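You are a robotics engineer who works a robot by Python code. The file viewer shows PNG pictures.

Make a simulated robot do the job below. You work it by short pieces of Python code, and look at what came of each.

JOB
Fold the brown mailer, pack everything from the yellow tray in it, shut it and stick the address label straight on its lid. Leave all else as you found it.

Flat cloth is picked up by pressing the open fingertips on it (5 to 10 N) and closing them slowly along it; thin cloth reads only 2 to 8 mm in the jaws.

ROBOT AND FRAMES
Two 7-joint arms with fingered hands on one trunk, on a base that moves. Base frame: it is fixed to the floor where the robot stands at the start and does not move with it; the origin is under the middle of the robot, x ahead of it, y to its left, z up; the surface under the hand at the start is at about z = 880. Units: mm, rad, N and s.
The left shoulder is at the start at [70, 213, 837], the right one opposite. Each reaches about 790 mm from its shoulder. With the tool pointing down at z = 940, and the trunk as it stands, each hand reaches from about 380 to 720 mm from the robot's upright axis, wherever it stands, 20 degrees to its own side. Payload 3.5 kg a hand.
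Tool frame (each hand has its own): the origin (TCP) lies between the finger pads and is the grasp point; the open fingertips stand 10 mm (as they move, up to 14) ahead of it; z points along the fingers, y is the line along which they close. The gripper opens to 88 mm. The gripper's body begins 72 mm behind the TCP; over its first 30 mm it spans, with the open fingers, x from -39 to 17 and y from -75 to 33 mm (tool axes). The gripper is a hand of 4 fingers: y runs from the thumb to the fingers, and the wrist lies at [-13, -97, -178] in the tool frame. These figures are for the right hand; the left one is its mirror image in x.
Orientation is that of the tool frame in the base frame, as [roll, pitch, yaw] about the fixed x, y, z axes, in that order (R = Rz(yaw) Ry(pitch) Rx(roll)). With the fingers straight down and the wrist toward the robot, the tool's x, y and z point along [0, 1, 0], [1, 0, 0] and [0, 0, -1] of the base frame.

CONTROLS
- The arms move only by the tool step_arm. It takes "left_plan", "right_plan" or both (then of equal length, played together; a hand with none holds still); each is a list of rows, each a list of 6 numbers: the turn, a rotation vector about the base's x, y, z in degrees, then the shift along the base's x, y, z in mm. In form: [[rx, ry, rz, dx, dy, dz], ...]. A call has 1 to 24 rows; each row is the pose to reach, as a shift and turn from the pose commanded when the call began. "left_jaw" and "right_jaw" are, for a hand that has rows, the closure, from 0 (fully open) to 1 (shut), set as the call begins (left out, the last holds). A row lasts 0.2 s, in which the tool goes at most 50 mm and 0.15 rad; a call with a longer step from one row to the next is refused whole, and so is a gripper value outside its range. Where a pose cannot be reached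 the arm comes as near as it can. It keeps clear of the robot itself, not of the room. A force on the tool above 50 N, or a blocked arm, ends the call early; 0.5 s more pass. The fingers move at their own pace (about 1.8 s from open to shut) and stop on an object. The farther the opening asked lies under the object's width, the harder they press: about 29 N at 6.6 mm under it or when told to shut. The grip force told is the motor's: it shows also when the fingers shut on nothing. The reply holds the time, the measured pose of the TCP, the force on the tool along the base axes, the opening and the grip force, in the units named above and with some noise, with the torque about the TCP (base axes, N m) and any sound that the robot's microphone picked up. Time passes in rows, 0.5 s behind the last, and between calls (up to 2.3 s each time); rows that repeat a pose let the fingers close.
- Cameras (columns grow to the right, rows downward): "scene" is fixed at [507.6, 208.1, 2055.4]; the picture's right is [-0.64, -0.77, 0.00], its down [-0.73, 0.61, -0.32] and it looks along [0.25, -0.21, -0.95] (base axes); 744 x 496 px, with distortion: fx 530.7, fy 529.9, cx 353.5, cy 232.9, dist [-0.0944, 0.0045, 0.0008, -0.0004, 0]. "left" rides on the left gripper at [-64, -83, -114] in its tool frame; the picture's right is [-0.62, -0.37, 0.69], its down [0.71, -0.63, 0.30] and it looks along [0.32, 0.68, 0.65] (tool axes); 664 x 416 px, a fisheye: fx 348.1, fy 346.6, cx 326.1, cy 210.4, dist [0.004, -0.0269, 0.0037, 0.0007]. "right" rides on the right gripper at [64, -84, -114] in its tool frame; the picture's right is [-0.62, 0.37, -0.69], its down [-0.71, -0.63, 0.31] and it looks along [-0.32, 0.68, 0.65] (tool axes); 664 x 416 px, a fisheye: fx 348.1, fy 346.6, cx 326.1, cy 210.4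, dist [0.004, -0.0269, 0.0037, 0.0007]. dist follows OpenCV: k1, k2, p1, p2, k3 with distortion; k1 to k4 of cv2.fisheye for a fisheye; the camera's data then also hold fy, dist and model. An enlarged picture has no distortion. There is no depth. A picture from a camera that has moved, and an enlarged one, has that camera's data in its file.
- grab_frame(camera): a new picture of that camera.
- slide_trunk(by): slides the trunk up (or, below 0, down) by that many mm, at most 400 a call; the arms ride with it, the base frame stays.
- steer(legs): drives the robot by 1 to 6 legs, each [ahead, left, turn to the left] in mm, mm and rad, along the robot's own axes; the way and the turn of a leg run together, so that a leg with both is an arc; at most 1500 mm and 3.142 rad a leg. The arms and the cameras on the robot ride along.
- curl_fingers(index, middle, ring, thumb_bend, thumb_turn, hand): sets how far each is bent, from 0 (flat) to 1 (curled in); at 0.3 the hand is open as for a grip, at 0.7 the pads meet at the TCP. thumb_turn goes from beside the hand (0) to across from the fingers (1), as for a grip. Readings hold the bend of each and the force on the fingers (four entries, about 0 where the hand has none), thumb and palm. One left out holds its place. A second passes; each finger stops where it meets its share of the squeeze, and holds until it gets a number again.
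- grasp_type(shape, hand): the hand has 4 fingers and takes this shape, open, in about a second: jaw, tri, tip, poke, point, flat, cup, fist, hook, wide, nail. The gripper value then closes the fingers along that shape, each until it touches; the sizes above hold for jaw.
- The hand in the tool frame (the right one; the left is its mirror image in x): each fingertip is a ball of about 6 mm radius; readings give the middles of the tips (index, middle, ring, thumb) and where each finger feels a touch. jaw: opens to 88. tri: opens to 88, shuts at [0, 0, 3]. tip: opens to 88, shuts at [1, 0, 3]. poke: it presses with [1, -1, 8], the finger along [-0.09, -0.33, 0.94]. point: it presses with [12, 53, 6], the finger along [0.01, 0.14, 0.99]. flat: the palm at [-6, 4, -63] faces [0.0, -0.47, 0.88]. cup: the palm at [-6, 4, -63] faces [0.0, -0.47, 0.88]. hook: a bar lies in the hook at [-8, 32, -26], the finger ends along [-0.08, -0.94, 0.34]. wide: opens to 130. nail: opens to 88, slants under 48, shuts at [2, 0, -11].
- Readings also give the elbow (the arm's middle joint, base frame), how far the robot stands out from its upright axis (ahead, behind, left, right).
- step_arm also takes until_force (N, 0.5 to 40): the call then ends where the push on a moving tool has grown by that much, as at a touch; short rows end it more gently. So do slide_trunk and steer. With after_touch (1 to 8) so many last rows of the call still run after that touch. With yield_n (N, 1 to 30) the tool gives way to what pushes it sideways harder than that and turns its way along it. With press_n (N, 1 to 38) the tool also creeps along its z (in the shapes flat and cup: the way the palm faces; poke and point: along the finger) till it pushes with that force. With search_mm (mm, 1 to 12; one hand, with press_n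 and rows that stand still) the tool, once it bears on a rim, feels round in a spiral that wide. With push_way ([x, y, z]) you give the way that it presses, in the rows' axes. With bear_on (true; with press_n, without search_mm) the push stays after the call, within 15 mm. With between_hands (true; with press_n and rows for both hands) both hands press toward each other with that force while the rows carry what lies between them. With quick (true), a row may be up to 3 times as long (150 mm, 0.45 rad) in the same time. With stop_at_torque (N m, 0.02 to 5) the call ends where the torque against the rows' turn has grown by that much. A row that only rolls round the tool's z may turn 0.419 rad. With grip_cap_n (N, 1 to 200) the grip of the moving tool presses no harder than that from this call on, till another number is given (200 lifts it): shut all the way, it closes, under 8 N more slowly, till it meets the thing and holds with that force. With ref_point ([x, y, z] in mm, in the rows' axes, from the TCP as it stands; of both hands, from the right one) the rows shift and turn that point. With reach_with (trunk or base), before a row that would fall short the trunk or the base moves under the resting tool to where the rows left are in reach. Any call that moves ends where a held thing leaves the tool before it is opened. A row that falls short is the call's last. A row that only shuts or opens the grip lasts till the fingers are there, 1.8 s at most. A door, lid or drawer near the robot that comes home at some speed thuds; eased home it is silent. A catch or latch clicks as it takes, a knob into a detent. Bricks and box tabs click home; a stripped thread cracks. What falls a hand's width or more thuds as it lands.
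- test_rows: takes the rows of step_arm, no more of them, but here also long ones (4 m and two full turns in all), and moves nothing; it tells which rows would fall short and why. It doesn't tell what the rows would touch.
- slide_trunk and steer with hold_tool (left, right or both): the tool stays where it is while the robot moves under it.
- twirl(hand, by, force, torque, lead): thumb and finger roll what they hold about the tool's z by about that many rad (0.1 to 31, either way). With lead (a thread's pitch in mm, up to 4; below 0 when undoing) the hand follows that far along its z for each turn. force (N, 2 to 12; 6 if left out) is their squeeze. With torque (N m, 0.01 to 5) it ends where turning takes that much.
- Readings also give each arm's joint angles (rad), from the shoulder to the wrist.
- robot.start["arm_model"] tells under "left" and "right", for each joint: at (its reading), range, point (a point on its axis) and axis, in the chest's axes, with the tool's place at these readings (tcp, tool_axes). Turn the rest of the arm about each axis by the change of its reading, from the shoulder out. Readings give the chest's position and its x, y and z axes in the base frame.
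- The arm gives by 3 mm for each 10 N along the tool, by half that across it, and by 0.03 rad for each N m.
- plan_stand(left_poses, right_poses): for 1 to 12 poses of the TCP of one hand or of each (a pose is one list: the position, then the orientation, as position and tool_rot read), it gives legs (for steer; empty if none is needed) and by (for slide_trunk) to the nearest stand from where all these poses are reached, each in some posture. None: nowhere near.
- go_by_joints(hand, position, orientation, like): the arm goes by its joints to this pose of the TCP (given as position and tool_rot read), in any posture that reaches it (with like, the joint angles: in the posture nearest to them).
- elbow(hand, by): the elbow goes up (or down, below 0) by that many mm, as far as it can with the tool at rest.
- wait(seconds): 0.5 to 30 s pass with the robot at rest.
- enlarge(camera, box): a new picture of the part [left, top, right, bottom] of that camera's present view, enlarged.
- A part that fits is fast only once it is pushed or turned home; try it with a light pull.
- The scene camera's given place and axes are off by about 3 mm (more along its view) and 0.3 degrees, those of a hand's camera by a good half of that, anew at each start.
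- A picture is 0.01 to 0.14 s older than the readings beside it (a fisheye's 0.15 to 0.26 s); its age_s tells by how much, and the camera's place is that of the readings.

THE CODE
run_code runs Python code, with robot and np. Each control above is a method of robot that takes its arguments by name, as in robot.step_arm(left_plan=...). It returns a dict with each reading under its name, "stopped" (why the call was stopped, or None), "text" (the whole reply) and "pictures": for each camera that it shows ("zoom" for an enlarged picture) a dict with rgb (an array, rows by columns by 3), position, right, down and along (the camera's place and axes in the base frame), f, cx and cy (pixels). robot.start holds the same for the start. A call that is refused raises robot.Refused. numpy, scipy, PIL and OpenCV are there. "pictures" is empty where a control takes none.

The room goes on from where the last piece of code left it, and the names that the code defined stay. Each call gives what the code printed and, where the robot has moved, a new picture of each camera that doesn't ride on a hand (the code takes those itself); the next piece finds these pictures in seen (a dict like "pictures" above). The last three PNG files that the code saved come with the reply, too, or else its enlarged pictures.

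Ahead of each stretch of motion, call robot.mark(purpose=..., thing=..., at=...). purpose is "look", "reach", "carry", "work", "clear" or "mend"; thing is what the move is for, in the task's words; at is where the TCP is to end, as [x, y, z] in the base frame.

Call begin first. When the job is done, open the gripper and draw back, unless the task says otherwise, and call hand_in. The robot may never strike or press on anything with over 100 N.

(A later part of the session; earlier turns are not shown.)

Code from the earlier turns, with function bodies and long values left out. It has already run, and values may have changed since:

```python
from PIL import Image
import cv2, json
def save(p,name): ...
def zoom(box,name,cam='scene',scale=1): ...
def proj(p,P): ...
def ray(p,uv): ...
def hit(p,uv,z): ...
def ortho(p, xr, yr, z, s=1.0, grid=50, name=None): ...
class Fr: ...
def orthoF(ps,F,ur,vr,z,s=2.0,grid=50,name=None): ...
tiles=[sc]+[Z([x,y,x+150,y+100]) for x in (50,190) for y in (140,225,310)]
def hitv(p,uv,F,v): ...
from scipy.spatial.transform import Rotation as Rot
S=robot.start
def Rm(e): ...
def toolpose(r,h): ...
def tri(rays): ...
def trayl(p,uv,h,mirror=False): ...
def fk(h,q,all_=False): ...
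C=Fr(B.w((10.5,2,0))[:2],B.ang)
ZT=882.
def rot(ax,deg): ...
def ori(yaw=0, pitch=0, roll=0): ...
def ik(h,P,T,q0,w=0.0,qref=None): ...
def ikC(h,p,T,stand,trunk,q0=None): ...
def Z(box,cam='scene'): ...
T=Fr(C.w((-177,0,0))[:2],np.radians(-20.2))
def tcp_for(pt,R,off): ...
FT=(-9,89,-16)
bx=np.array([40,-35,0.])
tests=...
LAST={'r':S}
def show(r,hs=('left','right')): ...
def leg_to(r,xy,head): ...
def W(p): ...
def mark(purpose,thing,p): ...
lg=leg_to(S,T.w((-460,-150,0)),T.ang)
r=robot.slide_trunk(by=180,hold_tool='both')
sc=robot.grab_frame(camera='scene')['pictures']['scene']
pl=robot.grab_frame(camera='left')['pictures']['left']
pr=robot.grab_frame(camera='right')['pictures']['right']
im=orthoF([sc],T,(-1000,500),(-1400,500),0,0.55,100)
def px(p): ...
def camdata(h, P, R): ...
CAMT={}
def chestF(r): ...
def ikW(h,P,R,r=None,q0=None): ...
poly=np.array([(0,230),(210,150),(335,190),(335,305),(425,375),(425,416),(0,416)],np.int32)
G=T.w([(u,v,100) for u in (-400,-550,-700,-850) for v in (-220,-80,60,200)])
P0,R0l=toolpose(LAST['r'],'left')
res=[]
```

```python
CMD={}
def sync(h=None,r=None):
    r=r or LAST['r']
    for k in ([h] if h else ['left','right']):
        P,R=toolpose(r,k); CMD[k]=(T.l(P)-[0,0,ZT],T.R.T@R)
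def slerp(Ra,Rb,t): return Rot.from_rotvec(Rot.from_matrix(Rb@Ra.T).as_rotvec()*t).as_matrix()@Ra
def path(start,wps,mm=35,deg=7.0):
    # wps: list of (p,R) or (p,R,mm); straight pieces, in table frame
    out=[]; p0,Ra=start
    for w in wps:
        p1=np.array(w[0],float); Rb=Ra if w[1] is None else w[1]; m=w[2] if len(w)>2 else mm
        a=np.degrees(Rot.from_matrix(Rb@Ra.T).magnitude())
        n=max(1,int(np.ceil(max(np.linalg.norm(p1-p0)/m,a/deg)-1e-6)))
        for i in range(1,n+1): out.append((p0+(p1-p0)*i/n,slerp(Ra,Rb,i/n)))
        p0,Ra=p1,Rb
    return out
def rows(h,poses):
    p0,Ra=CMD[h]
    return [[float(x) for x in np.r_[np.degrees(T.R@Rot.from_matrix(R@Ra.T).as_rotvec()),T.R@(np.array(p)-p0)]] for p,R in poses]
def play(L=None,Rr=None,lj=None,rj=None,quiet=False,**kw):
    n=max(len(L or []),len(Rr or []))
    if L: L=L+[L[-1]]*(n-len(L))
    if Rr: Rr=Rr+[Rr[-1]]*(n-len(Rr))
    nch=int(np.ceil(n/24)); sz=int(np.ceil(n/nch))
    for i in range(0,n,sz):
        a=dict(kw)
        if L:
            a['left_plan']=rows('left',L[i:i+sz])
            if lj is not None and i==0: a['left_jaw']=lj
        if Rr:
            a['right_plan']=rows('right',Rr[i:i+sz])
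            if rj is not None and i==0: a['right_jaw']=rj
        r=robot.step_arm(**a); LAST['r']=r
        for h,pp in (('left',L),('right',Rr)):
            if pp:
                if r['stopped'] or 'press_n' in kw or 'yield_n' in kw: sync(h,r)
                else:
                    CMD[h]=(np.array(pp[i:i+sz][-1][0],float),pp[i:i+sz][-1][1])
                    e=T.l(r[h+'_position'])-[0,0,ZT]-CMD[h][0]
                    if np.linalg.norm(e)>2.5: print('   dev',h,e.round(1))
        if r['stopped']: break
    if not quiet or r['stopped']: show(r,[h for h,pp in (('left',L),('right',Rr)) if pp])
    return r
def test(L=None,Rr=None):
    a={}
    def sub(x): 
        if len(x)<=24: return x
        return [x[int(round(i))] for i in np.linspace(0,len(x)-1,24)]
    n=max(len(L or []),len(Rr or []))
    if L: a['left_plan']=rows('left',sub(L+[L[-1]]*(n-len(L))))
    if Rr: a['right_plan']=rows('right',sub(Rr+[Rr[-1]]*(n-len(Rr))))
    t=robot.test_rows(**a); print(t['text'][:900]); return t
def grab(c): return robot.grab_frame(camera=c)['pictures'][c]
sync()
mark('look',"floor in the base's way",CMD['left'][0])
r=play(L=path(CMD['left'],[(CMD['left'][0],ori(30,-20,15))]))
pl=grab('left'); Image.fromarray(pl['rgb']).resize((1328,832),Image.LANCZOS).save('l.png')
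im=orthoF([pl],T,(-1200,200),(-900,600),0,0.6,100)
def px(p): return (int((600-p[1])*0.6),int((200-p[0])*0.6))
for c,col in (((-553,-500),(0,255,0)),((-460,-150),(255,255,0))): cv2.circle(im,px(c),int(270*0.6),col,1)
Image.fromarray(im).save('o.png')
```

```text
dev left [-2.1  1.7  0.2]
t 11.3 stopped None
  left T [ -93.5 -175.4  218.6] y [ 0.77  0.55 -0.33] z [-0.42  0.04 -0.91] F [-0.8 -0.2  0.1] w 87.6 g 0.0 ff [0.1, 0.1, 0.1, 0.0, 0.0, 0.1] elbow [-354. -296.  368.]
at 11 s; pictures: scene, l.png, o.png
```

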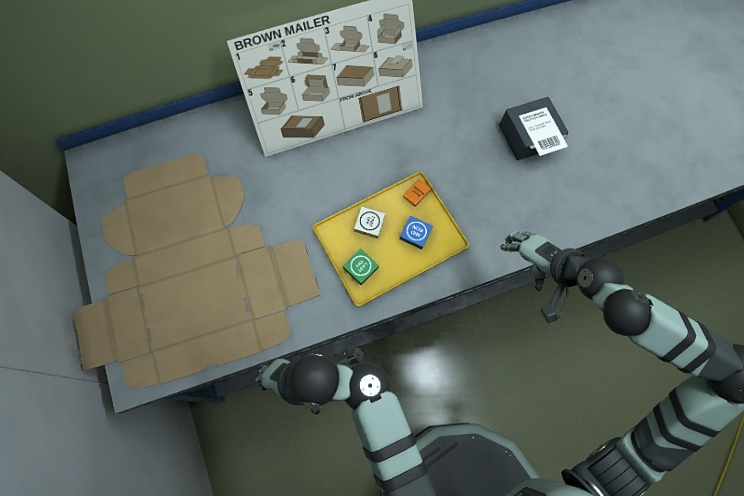

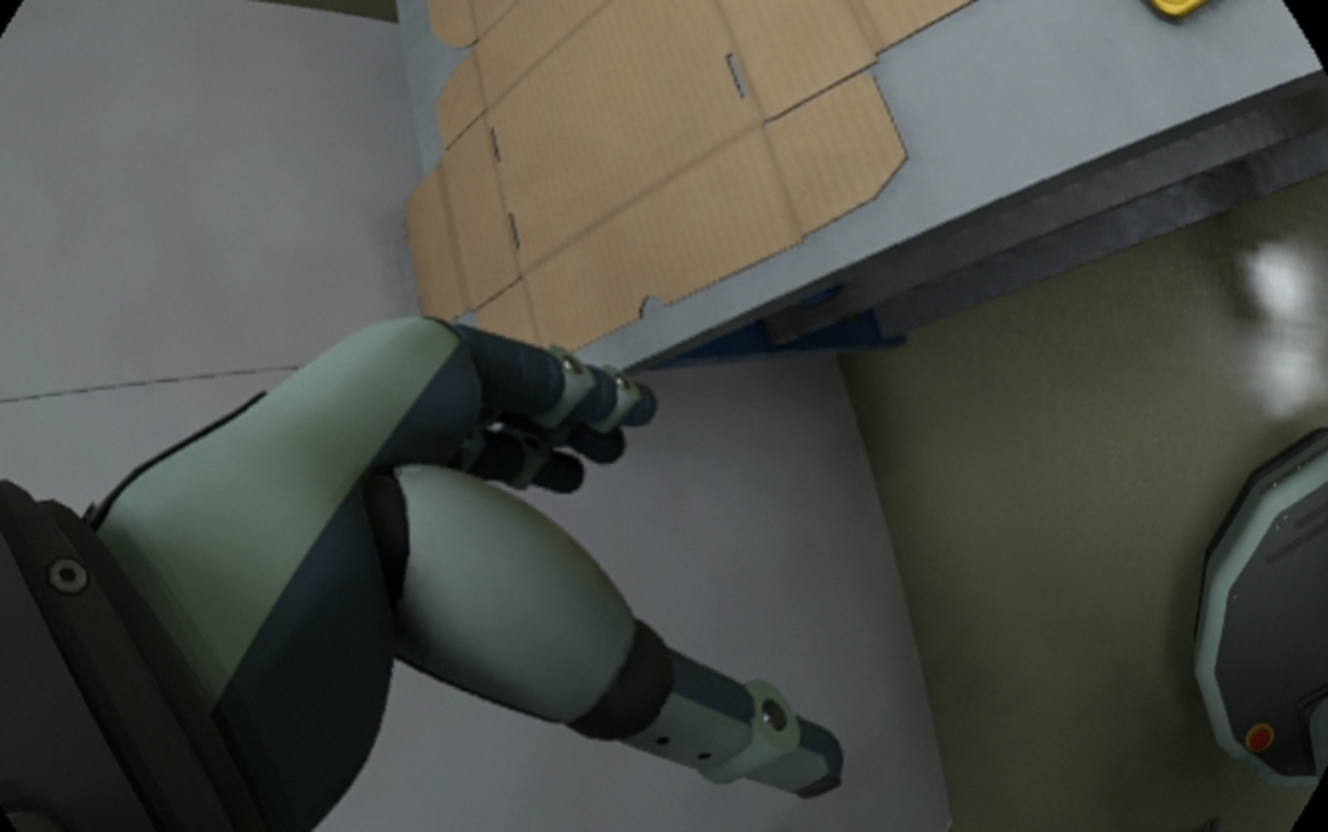

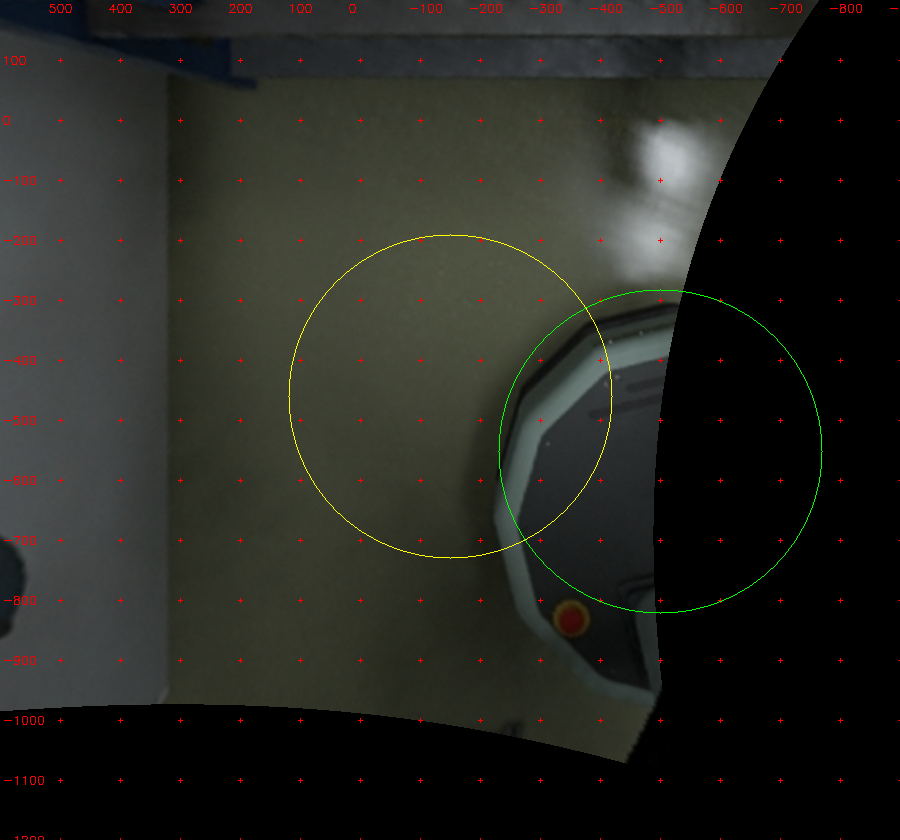

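```python
p=Z([460,290,664,416],'left'); a=p['rgb'].astype(float)
Image.fromarray(np.clip(a*2.6,0,255).astype(np.uint8)).resize((1328,int(1328*a.shape[0]/a.shape[1])),Image.LANCZOS).save('a.png')
print(T.l(pl['position']), pl['age_s'])
for uv in [(606,412),(475,412)]:
    print([T.l(hit(pl,uv,z)).round(0) for z in (0,150,300,500)])
```

```text
[ -79.76 -281.11 1214.7 ] 0.168
[array([-1017.,  -259.,     0.]), array([-901., -261.,  150.]), array([-786., -264.,  300.]), array([-631., -268.,  500.])]
[array([-962.,  325.,    0.]), array([-853.,  250.,  150.]), array([-744.,  175.,  300.]), array([-599.,   75.,  500.])]
at 11 s; pictures: a.png
```

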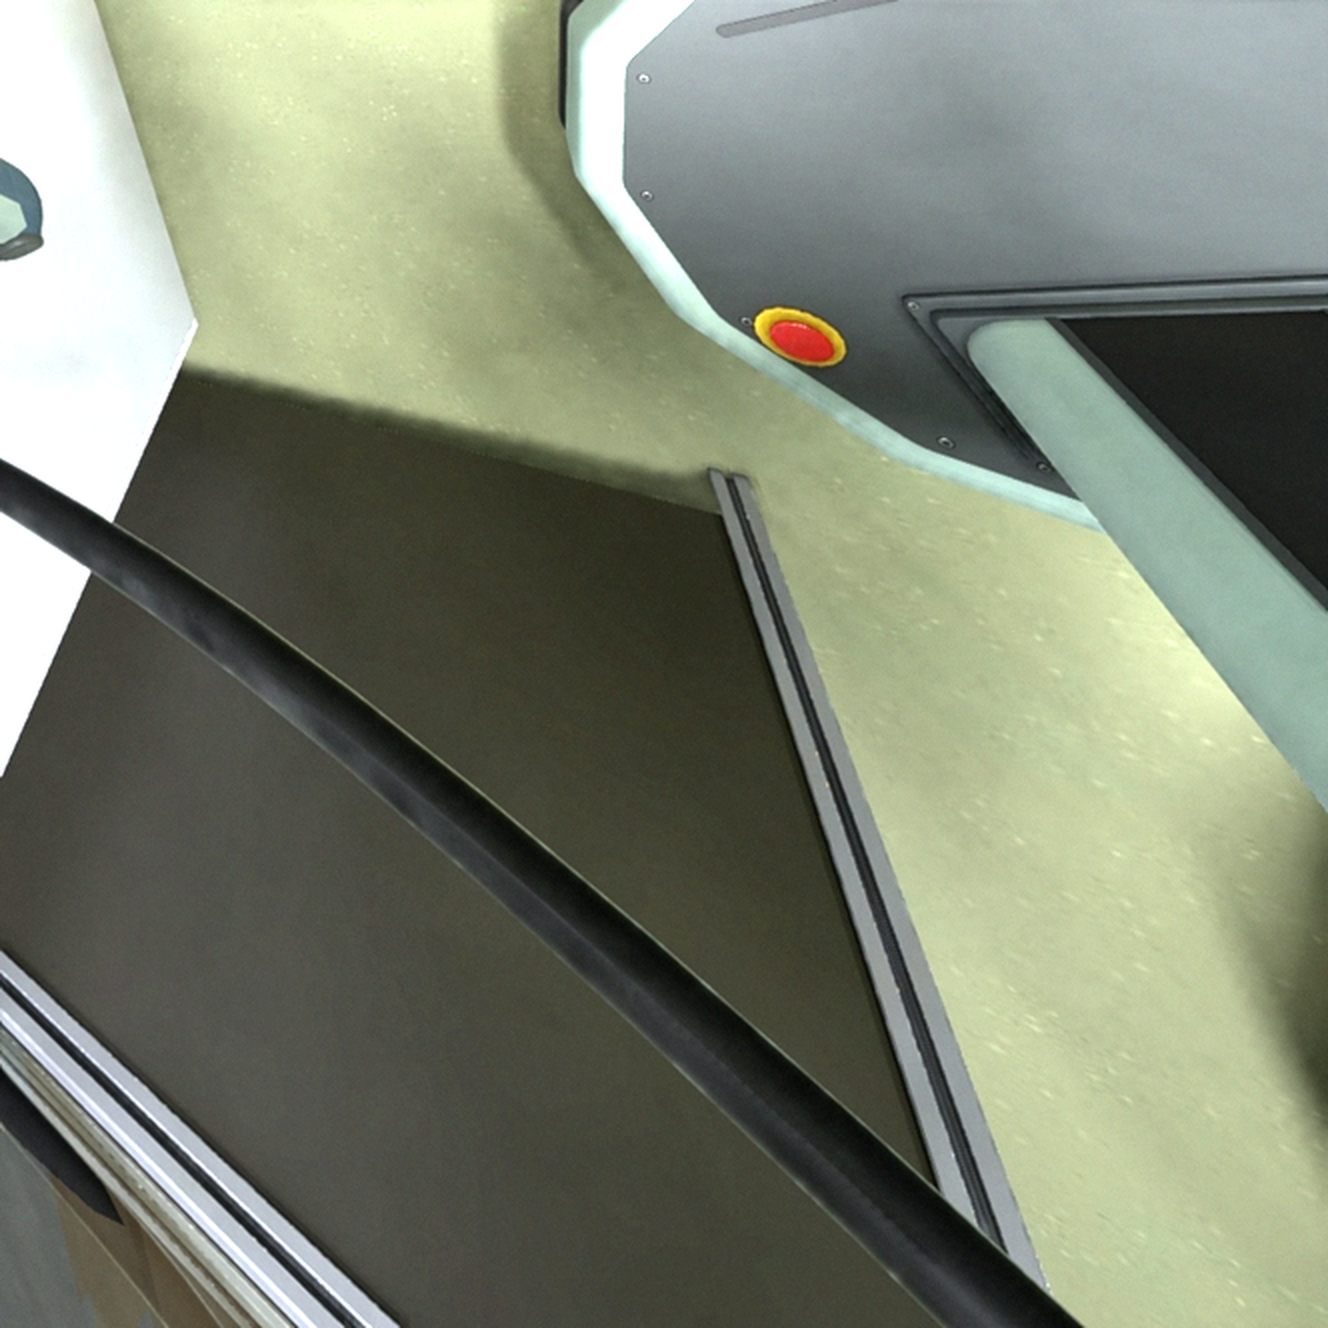

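```python
pz=p
print({k:v for k,v in pz.items() if k!='rgb'},pz['rgb'].shape)
k=1328/pz['rgb'].shape[1]
for nm,uv in [('post foot',(722,472)),('post up',(1030,1290)),('panel low L',(185,372)),('panel low R',(722,515)),('rail a',(0,955)),('rail b',(400,1325)),('wall end',(195,320))]:
    uv=np.array(uv)/k
    print(nm,[T.l(hit(pz,uv,z)).round(0) for z in (0,100,400,600,800)])
p2=Z([540,340,664,416],'left'); p3=Z([380,330,560,416],'left')
ims=[np.clip(q['rgb'].astype(float)*2.2,0,255).astype(np.uint8) for q in (p2,p3)]
Image.fromarray(np.hstack(ims) if ims[0].shape[0]==ims[1].shape[0] else np.vstack(ims)).save('a.png')
q=dict(pz); q['rgb']=np.clip(pz['rgb'].astype(float)*2.2,0,255).astype(np.uint8)
im=orthoF([q],T,(-1500,-200),(-1000,600),0,0.6,100)
cv2.circle(im,(int((600+500)*0.6),int((-200+553)*0.6)),int(265*0.6),(0,255,0),1)
Image.fromarray(im).save('o.png')
```

```text
{'position': array([ 578.9,  161.6, 1214.7]), 'right': array([-0.5 , -0.55, -0.67]), 'down': array([-0.81,  0.58,  0.12]), 'along': array([ 0.33,  0.6 , -0.73]), 'f': 349.8, 'cx': -86.4, 'cy': -86.4, 'age_s': 0.168} (664, 664, 3)
post foot [array([-1007.,  -252.,     0.]), array([-931., -255.,  100.]), array([-702., -262.,  400.]), array([-549., -267.,  600.]), array([-396., -271.,  800.])]
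post up [array([-1833.,  -249.,     0.]), array([-1688.,  -252.,   100.]), array([-1256.,  -260.,   400.]), array([-967., -265.,  600.]), array([-678., -270.,  800.])]
panel low L [array([-1048.,   368.,     0.]), array([-968.,  314.,  100.]), array([-729.,  154.,  400.]), array([-570.,   47.,  600.]), array([-410.,  -60.,  800.])]
panel low R [array([-1060.,  -239.,     0.]), array([-979., -242.,  100.]), array([-737., -253.,  400.]), array([-576., -260.,  600.]), array([-414., -267.,  800.])]
rail a [array([-2654.,  1307.,     0.]), array([-2442.,  1176.,   100.]), array([-1806.,   784.,   400.]), array([-1382.,   523.,   600.]), array([-959.,  261.,  800.])]
rail b [array([-2631.,   516.,     0.]), array([-2421.,   450.,   100.]), array([-1791.,   253.,   400.]), array([-1371.,   122.,   600.]), array([-951.,   -9.,  800.])]
wall end [array([-949.,  320.,    0.]), array([-877.,  271.,  100.]), array([-663.,  122.,  400.]), array([-520.,   23.,  600.]), array([-376.,  -76.,  800.])]
at 11 s; pictures: a.png, o.png
```

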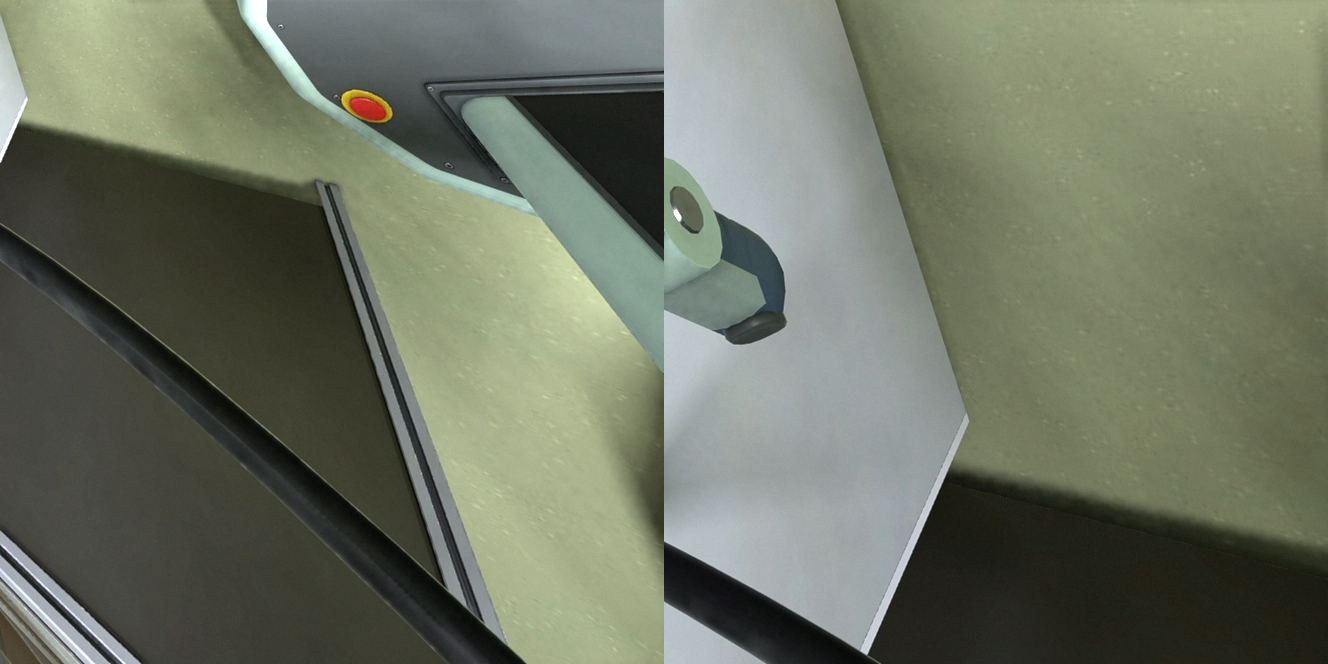

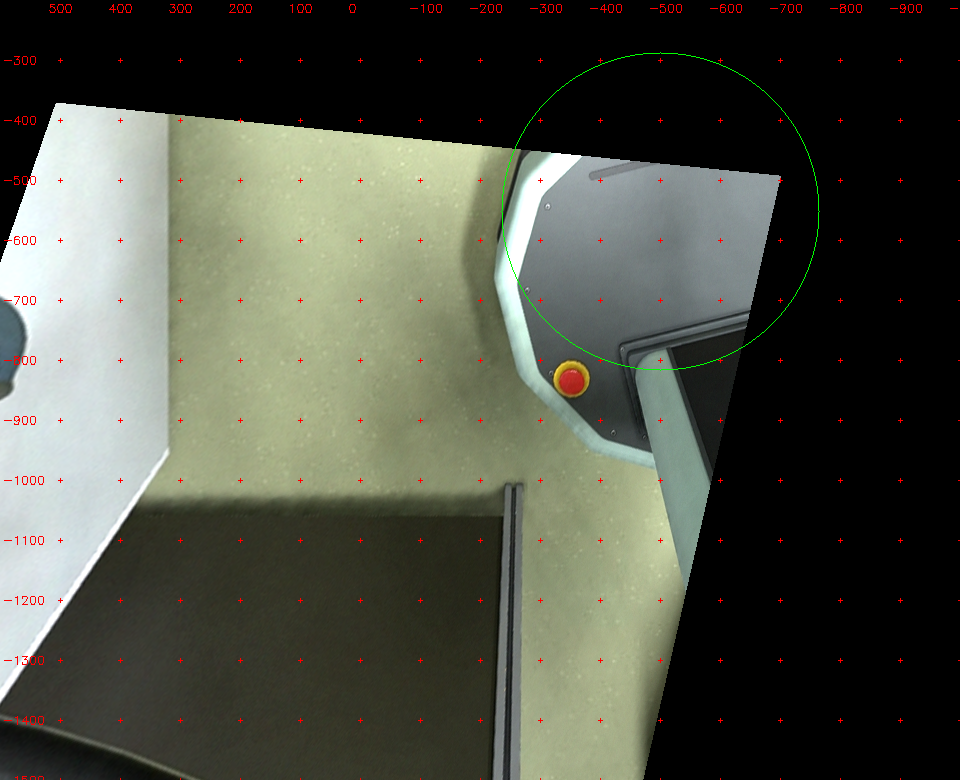

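```python
mark('reach','brown mailer',(169,0,10))
r=LAST['r']
a=T.w((-435,-450,0)); l1=leg_to(r,a,T.ang)
print(l1)
r=robot.steer(legs=[l1,[-5.,300.,0.]]); show(r); print(r['robot x, y, heading'],T.l(list(r['robot x, y, heading'][:2])+[0]),r['stands out'])
```

```text
[124.24320788248758, 34.646870035422616, -0.25555650890285453]
t 18.1 stopped stopped in leg 2: the robot was blocked (the scanner: something stands in the base's way); the commanded pose is now the measured one
  left T [ 86.4 -56.2 217.7] y [ 0.88  0.34 -0.33] z [-0.39  0.14 -0.91] F [-0.3 -0.4 -0.1] w 87.6 g 0.1 ff [0.0, 0.0, 0.0, 0.0, 0.0, 0.0] elbow [-198. -112.  365.]
  right T [  42.8 -542.8  195.9] y [ 1. -0. -0.] z [-0.  0. -1.] F [-0.9 -0.1  0. ] w 87.6 g 0.1 ff [0.1, 0.0, 0.1, 0.0, 0.0, 0.0] elbow [-301. -644.  361.]
[247.0, 310.1, -0.354] [-442.52 -256.35    0.  ] [595.0, 265.0, 276.0, 473.0]
at 18 s; pictures: scene
```

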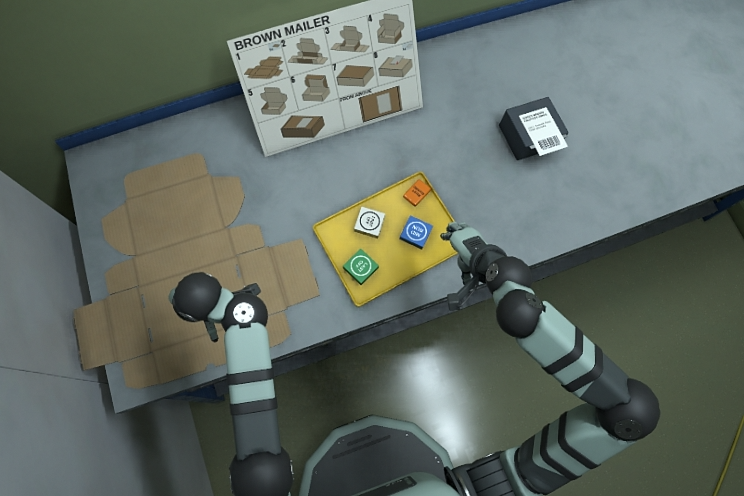

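```python
def ikT(h,p,R,q0=None): return ikW(h,W(p),T.R@R,q0=q0)
for h,p,Tt in tests+[('right',tcp_for(bx+(200,-140,10),ori(60,-7),FT),ori(60,-7))]:
    q,e,pts=ikT(h,p,Tt); print(' ',h,np.round(p),round(e,1),q,'elbow',pts[3].round(0),'j5',pts[4].round(0))
mark('reach','brown mailer',(200,-257,10))
r=robot.grasp_type(shape='flat',hand='right'); show(r); print(r['right_fingertips'],r['right_bend'])
sync()
pr=grab('right'); pl=grab('left')
Image.fromarray(np.vstack([pl['rgb'],pr['rgb']])).save('h.png')
zoom([410,200,560,330],'a.png','scene',1.5)
```

```text
left [169   0  10] 0.0 [ 2.47  0.38  0.3   1.61  0.39 -0.2  -0.38] elbow [-175.   60.  334.] j5 [ 19.   7. 236.]
  left [ 32. -35.  10.] 0.0 [ 2.62  0.74  0.68  2.22  0.91  0.1  -0.26] elbow [-235.  144.  323.] j5 [-103.  -21.  249.]
  left [ 20. -15.  10.] 22.7 [ 1.09  1.17  2.43  2.47  1.43  0.81 -0.59] elbow [-240.  222.   92.] j5 [-153.   37.  184.]
  left [60. -5. 10.] 0.0 [ 2.6   0.78  0.62  2.08  0.86  0.06 -0.42] elbow [-235.  154.  312.] j5 [-77.   9. 248.]
  right [ 201. -257.    5.] 0.0 [ 1.96 -0.09  0.64  0.63  0.27 -1.05 -1.23] elbow [ -89. -426.  223.] j5 [ 119. -345.  214.]
  right [  16. -261.   84.] 0.0 [ 2.4   0.45  1.01  1.76  0.46 -0.64 -1.24] elbow [-172. -573.  328.] j5 [ -37. -397.  299.]
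  right [-140. -179.  -15.] 0.0 [ 2.44  0.1   1.22  2.26  0.61 -0.02 -0.36] elbow [-170. -470.  354.] j5 [-186. -282.  235.]
  right [-157. -162.  -15.] 0.0 [ 2.53 -0.05  1.3   2.27  0.72 -0.01  0.06] elbow [-193. -426.  369.] j5 [-227. -250.  236.]
  right [ -80. -162.   55.] 0.0 [ 2.54  0.08  1.24  1.99  0.73 -0.27 -0.25] elbow [-193. -464.  373.] j5 [-163. -257.  294.]
  right [ -90. -322.  -15.] 0.0 [ 2.53  0.55  0.95  2.45  0.67 -0.01 -0.49] elbow [-204. -603.  340.] j5 [-160. -410.  236.]
  right [  40. -148.   30.] 0.0 [ 2.18  0.08  1.03  1.41  0.36 -0.68 -1.31] elbow [-118. -467.  291.] j5 [   9. -288.  246.]
  right [ 187. -249.    5.] 0.0 [ 2.04 -0.03  0.75  0.87  0.43 -0.82 -1.15] elbow [ -97. -440.  250.] j5 [  97. -333.  225.]
t 19.0 stopped None
  left T [ 86.5 -56.2 217.7] y [ 0.88  0.34 -0.33] z [-0.39  0.14 -0.91] F [-0.6 -0.3 -0.5] w 87.6 g 0.2 ff [0.0, 0.0, 0.0, 0.1, 0.1, 0.0] elbow [-198. -112.  365.]
  right T [  42.9 -542.6  195.9] y [ 1. -0. -0.] z [-0.  0. -1.] F [-0.6  0.3  0.6] w 80.4 g 0.2 ff [0.0, 0.0, 0.0, 0.0, 0.0, 0.1] elbow [-301. -644.  361.]
[[10.1, 79.5, -18.3], [-9.5, 87.2, -14.6], [-26.7, 80.8, -18.0], [40.9, 43.0, -36.8]] [0.03, 0.02, 0.02, 0.33, 0.18]
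at 19 s; pictures: scene, h.png, a.png
```

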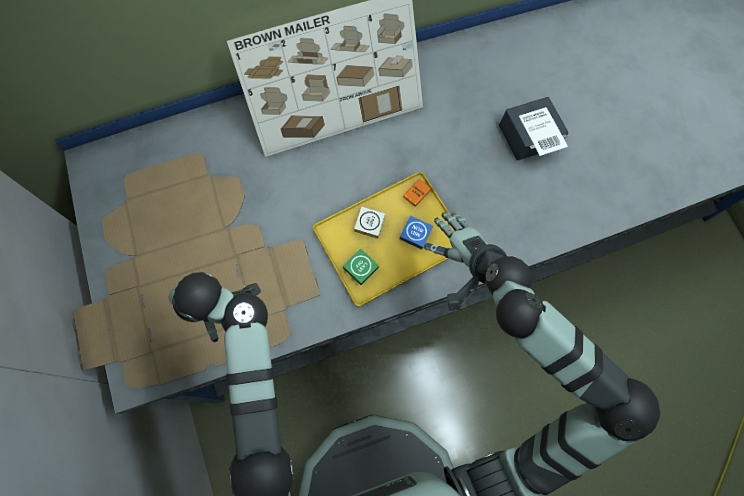

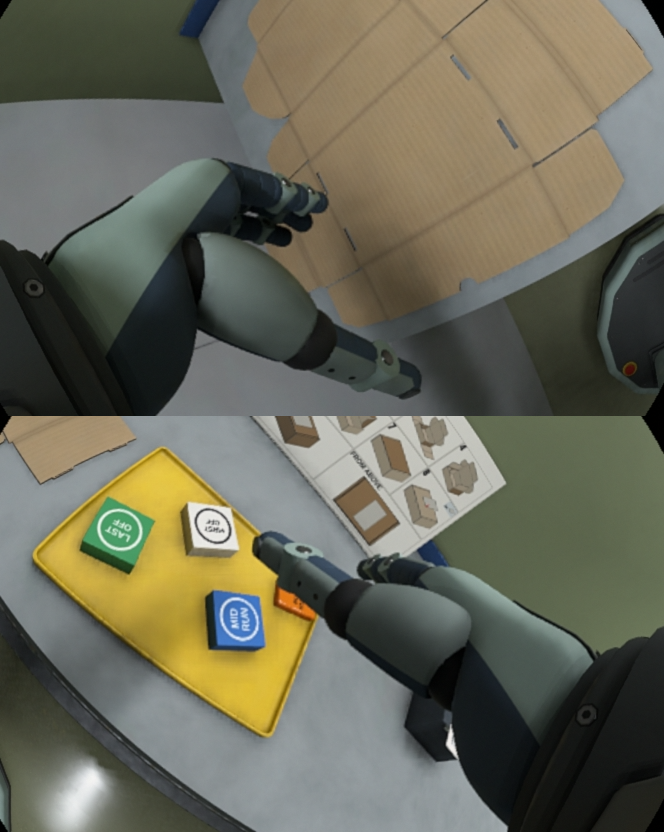

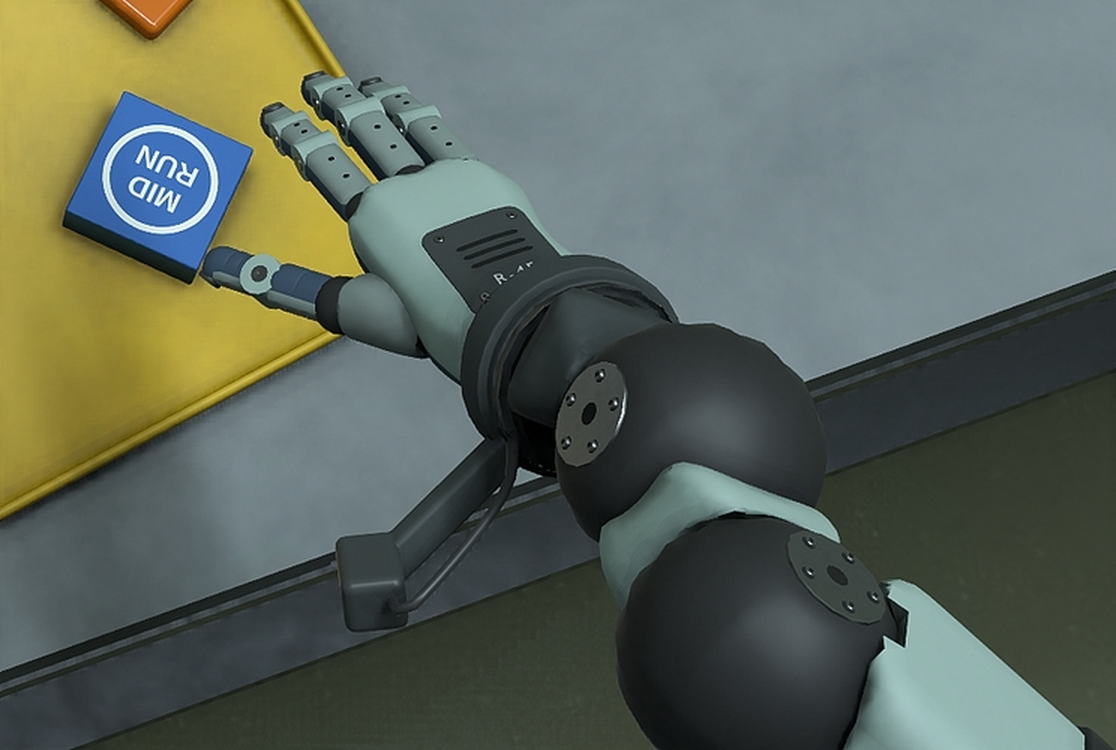

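```python
c0=T.l(C.o); print(c0)
Rh=ori(-1.3,1.5)
p=np.r_[c0[:2]+[-16,0],28]
mark('reach','brown mailer',p-[0,0,15])
r=play(L=path(CMD['left'],[(p+[-10,-5,40],Rh,40),(p,Rh,20)]))
pl1=grab('left')
r=play(L=path(CMD['left'],[(p-[0,0,26],Rh,3)]),until_force=5)
print(r['text'])
pl=grab('left'); save(pl,'l.png')
```

```text
[176.95  -4.02   0.  ]
t 21.8 stopped None
  left T [161.8  -3.   28.2] y [ 1.   -0.02  0.03] z [ 0.03 -0.   -1.  ] F [-0.1 -0.3 -0.5] w 87.8 g 0.0 ff [0.1, 0.1, 0.1, 0.0, 0.1, 0.1] elbow [-186.   92.  326.]
t 24.3 stopped stopped in row 9 (left hand): the force on the tool changed by as much as was asked; the commanded pose now lies on the row's line, as far along as the tool got
  left T [160.2  -3.9   8.3] y [ 1.   -0.02  0.03] z [ 0.03 -0.   -1.  ] F [0.7 0.8 1.4] w 87.8 g 0.0 ff [0.0, 0.8, 0.0, 0.0, 1.4, 0.0] elbow [-183.   98.  318.]
  > left_touch: [-, [6.9, 53.1, 9.3], -, [0.0, -51.6, 6.6]]
clock: 24.3
left_position: [899.8, 338.9, 890.3]
left_tool_rot: [3.111, 0.0, 1.195]
left_ft_force: [0.9, 0.5, 1.4]
left_wrist_torque: [0.02, 0.0, -0.01]
left_gripper_width: 87.8
left_grasp_force: 0.0
left_shape: jaw
left_bend: [0.3, 0.3, 0.3, 0.29, 0.97]
left_finger forces: [0.0, 0.8, 0.0, 0.0, 1.4, 0.0]
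left_fingertips: [[-4.4, 48.7, 2.1], [9.5, 50.0, 2.9], [22.9, 50.2, 0.8], [0.3, -51.4, 1.3]]
left_touch: [-, [6.9, 53.1, 9.3], -, [0.0, -51.6, 6.6]]
left_joint angles: [2.449, 0.527, 0.487, 1.674, 0.569, -0.094, -0.494]
left_elbow: [613.3, 552.8, 1200.2]
right_position: [603.0, -125.3, 1077.7]
right_tool_rot: [-3.14, -0.002, 1.217]
right_ft_force: [-0.1, 0.3, -0.3]
right_wrist_torque: [-0.01, 0.01, 0.0]
right_gripper_width: 80.4
right_grasp_force: 0.0
right_shape: flat
right_bend: [0.0, 0.01, 0.0, 0.32, 0.0]
right_finger forces: [0.0, 0.1, 0.1, 0.0, 0.0, 0.0]
right_fingertips: [[9.6, 81.0, -20.5], [-8.8, 86.7, -13.7], [-27.0, 81.5, -19.6], [33.6, 46.0, -39.0]]
right_joint angles: [2.937, 0.717, 0.703, 1.733, 1.145, -0.459, -0.688]
right_elbow: [245.5, -102.9, 1242.7]
left joints allow a turn about the tool's z of: [1.92, -1.571]
trunk travel left (down, up): [-580.0, 260.0]
robot x, y, heading: [247.0, 310.1, -0.354]
stands out: [663.0, 265.0, 425.0, 472.0]
chest position: [252.4, 309.5, 1016.6]
chest axes: [[0.938, -0.3465, -0.0026], [0.3465, 0.938, 0.0003], [0.0023, -0.0012, 1.0]]
stops so far: 2
stopped in row 9 (left hand): the force on the tool changed by as much as was asked; the commanded pose now lies on the row's line, as far along as the tool got
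at 24 s; pictures: scene, l.png
```

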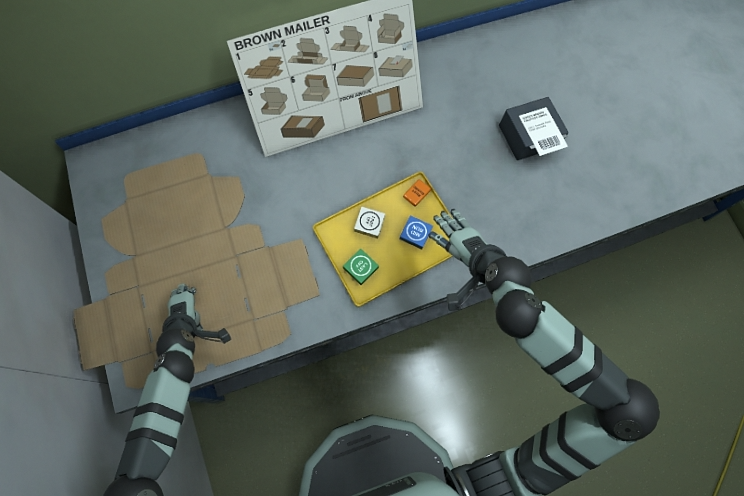

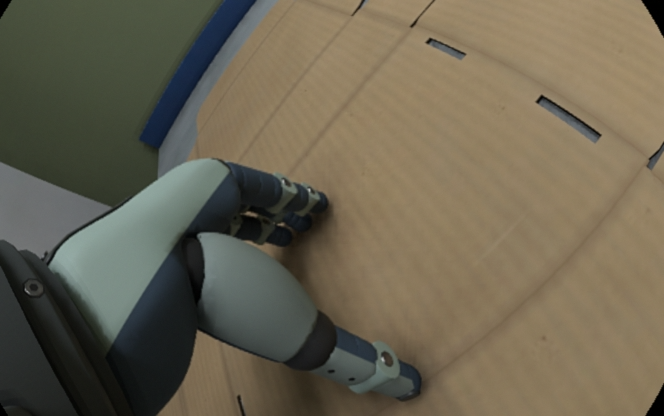

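```python
ZT=879.5; sync()
lt=[pl]+[Z(b,'left') for b in ([330,0,530,140],[480,40,664,220])]
a=orthoF(lt,C,(-110,130),(-200,60),882.5,2.5,50)
b=orthoF(tiles,C,(-110,130),(-200,60),882.5,2.5,50)
Image.fromarray(np.hstack([a,b])).save('o.png')
```

```text
at 24 s; pictures: o.png
```

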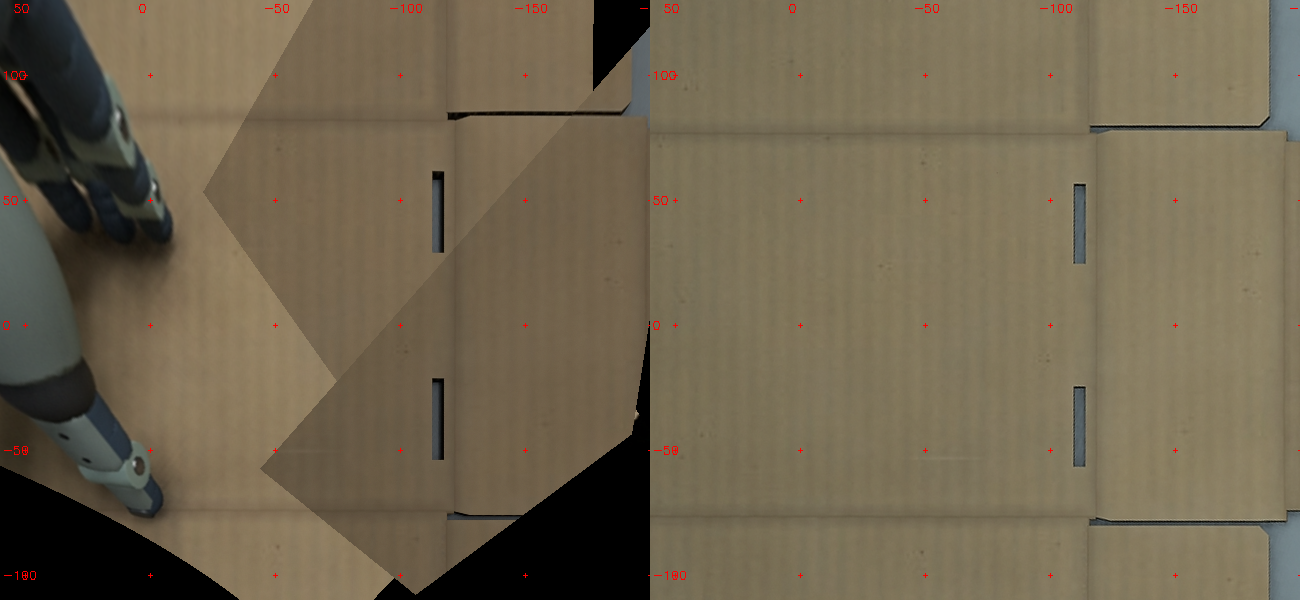

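```python
SC_OFF=T.R@np.array([2,-2.5,0])
_Z=Z
def Z(box,cam='scene'):
    p=dict(robot.enlarge(camera=cam,box=[int(round(b)) for b in box])['pictures']['zoom'])
    if cam=='scene': p['position']=p['position']+SC_OFF
    return p
def grab(c):
    p=dict(robot.grab_frame(camera=c)['pictures'][c])
    if c=='scene': p['position']=p['position']+SC_OFF
    return p
def top(ur=(-150,420),vr=(-380,300),z=3,s=1.7,name='o.png'):
    sc=grab('scene'); ps=[sc]
    cs=proj(sc,W([(u,v,z) for u in ur for v in vr])); lo=np.clip(cs.min(0),0,None); hi=np.minimum(cs.max(0),[744,496])
    for x in np.arange(lo[0],hi[0],150):
        for y in np.arange(lo[1],hi[1],100):
            x0=min(x,744-165); y0=min(y,496-110); ps.append(Z([x0,y0,x0+165,y0+110]))
    orthoF(ps,T,ur,vr,ZT+z,s,50,name); return ps
p0,Ra=CMD['left']; p1=p0+[-137,-25,0]
mark('work','brown mailer',p1)
r=play(L=[(p0,Ra)]*3+path((p0,Ra),[(p0+[-70,-6,0],ori(-0.6,1.5),14),(p1,ori(0,1.5),14)]),press_n=8)
print(r['left_fingertips'])
_=top()
```

```text
t 27.6 stopped None
  left T [ 24.4 -30.2  10.1] y [1.   0.   0.04] z [ 0.04  0.   -1.  ] F [2.8 0.5 9.1] w 82.7 g 0.1 ff [0.0, 9.2, 0.0, 0.0, 0.1, 0.1] elbow [-255.  122.  354.]
  > left_touch: [-, [8.8, 54.9, 9.0], -, -]
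[[-4.4, 48.7, 2.1], [9.5, 51.6, 2.6], [22.9, 50.2, 0.8], [-0.2, -50.0, 0.5]]
at 28 s; pictures: scene, o.png
```

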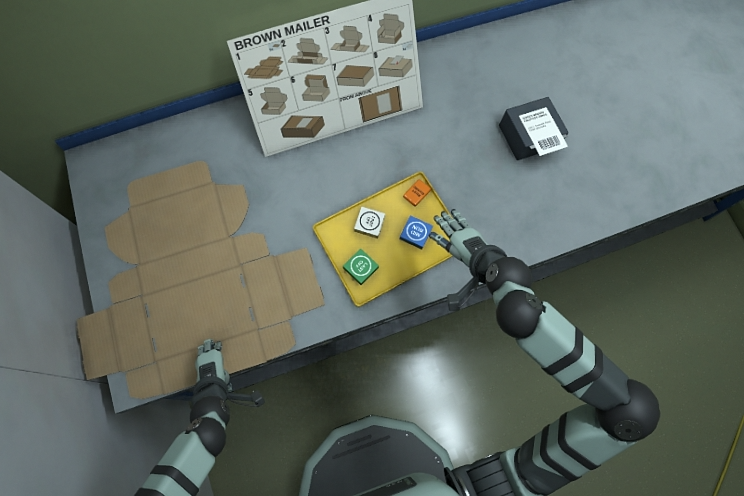

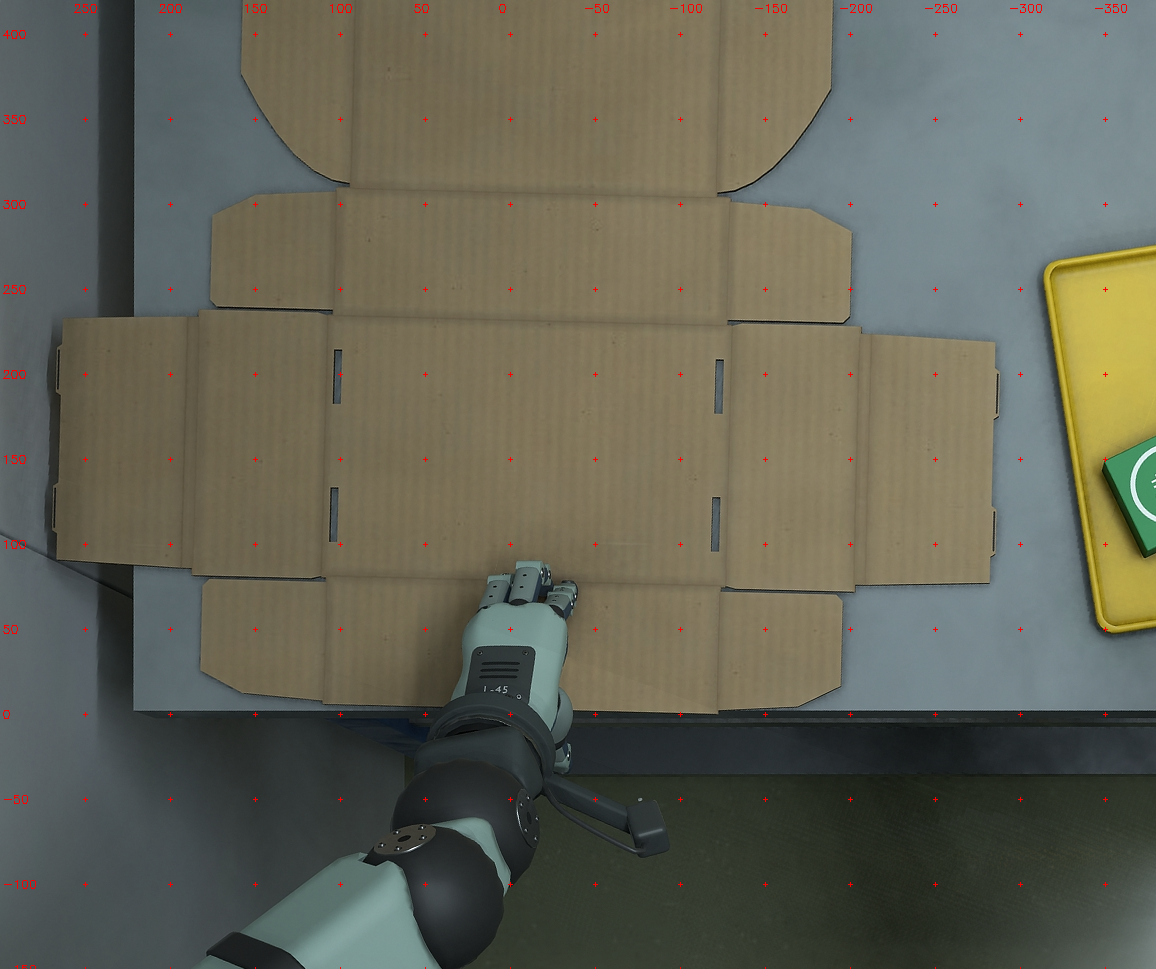

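```python
FL=np.array([8.8,86.7,-13.7]); FR=np.array([-8.8,86.7,-13.7])
def tl(pt,R): return (tcp_for(pt,R,FL),R)
def tr_(pt,R): return (tcp_for(pt,R,FR),R)
for pt,o in [((89,-10,9),(0,-20)),((-26,-30,3),(0,-20)),((-26,-30,3),(0,-30)),((17,-30,9),(0,-5)),((17,-30,9),(0,-15)),((17,-30,9),(-20,-5)),((17,-30,9),(20,-5)),((60,-10,9),(0,-30))]:
    p,R=tl(pt,ori(*o)); q,e,pts=ikT('left',p,R); print(pt,o,round(e,1),q,'elbow',pts[3].round(0),'j5',pts[4].round(0),'j6',pts[5].round(0))
```

```text
(89, -10, 9) (0, -20) 0.0 [ 2.73  0.55  0.47  2.02  0.79 -0.43 -0.34] elbow [-244.  102.  365.] j5 [-74. -16. 281.] j6 [-27.  -6. 226.]
(-26, -30, 3) (0, -20) 2.5 [ 2.47  0.97  1.25  2.47  1.43 -0.36 -0.1 ] elbow [-245.  186.  281.] j5 [-183.  -28.  279.] j6 [-139.  -26.  221.]
(-26, -30, 3) (0, -30) 0.0 [ 2.93  0.61  0.53  2.32  0.88 -0.59 -0.17] elbow [-292.  117.  376.] j5 [-150.  -33.  292.] j6 [-103.  -26.  237.]
(17, -30, 9) (0, -5) 15.0 [ 2.32  0.99  1.31  2.47  1.43 -0.03 -0.11] elbow [-229.  190.  258.] j5 [-169.  -25.  257.] j6 [-131.  -25.  195.]
(17, -30, 9) (0, -15) 0.0 [ 2.93  0.63  0.49  2.41  0.81 -0.25 -0.12] elbow [-293.  122.  372.] j5 [-161.  -28.  273.] j6 [-118.  -26.  215.]
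(17, -30, 9) (-20, -5) 0.2 [ 2.81  1.19  0.71  2.47  1.1  -0.08 -0.69] elbow [-308.  226.  250.] j5 [-180.   42.  248.] j6 [-140.   31.  189.]
(17, -30, 9) (20, -5) 6.5 [ 2.42  0.64  1.17  2.47  1.43 -0.06  0.51] elbow [-194.  113.  320.] j5 [-173.  -98.  251.] j6 [-134.  -86.  191.]
(60, -10, 9) (0, -30) 0.0 [ 2.74  0.5   0.46  1.95  0.85 -0.66 -0.39] elbow [-242.   88.  372.] j5 [-65. -23. 295.] j6 [-17.  -6. 243.]
at 28 s; pictures: none, as the robot has not moved
```

```python
mark('mend','brown mailer',tl((89,-12,9),ori(0,-25))[0])
p0,Ra=CMD['left']
r=play(L=path(CMD['left'],[(p0+[0,0,12],None,12),(np.array([6,-21,52.]),ori(0,-25))]),quiet=True)
r=robot.grasp_type(shape='flat',hand='left'); LAST['r']=r
r=play(L=path(CMD['left'],[(*tl((89,-12,16),ori(0,-25)),10)]))
print(r['left_fingertips'])
r=play(L=path(CMD['left'],[(*tl((89,-12,4),ori(0,-25)),2)]),until_force=3)
print(r['left_fingertips'])
```

```text
dev left [-0.4 -0.  -3.3]
   dev left [-1.4  1.3 -4. ]
t 30.8 stopped None
  left T [  3.2 -19.5  36.2] y [ 0.9   0.   -0.44] z [-0.44 -0.   -0.9 ] F [-1.2 -0.  -0.6] w 0.0 g 0.2 ff [0.0, 0.1, 0.0, 0.0, 0.0, 0.1] elbow [-236.   84.  370.]
[[-10.6, 77.8, -17.3], [9.6, 88.7, -16.5], [27.4, 82.0, -20.5], [-34.3, 47.6, -39.0]]
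t 32.3 stopped stopped in row 5 (left hand): the force on the tool changed by as much as was asked; the commanded pose now lies on the row's line, as far along as the tool got
  left T [  4.6 -20.7  32.7] y [ 0.9   0.   -0.44] z [-0.44 -0.   -0.9 ] F [0.3 0.2 0.5] w 0.0 g 0.0 ff [0.0, 1.3, 0.1, 0.0, 0.1, 0.0] elbow [-234.   88.  366.]
  > left_touch: [-, [9.2, 91.1, -11.4], -, -]
[[-10.6, 77.8, -17.3], [8.9, 88.6, -17.1], [27.4, 82.0, -20.5], [-34.0, 48.8, -38.7]]
at 32 s; pictures: scene
```

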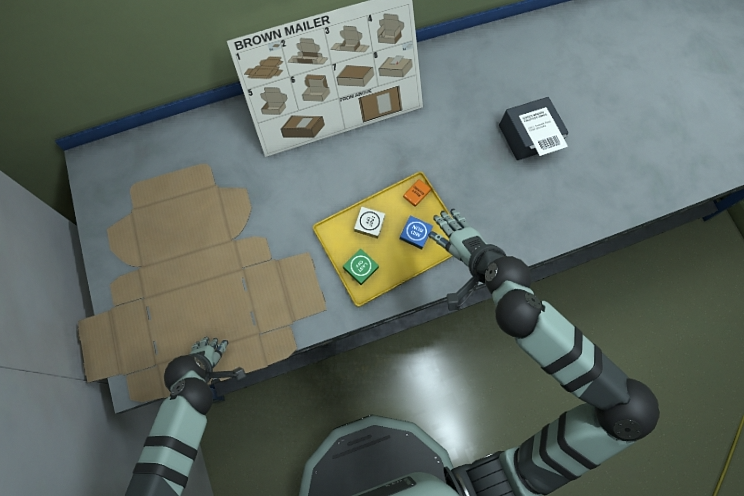

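```python
def tips(h,r=None):
    r=r or LAST['r']; P,R=toolpose(r,h); return (T.l(P+np.array(r[h+'_fingertips'])@R.T)-[0,0,ZT]).round(1)
print(tips('left')); _=top()
```

```text
[[ 82.2 -31.2  14.4]
 [ 91.8 -11.7   9.5]
 [ 87.3   6.8  15.4]
 [ 65.4 -54.6  46.3]]
at 32 s; pictures: o.png
```

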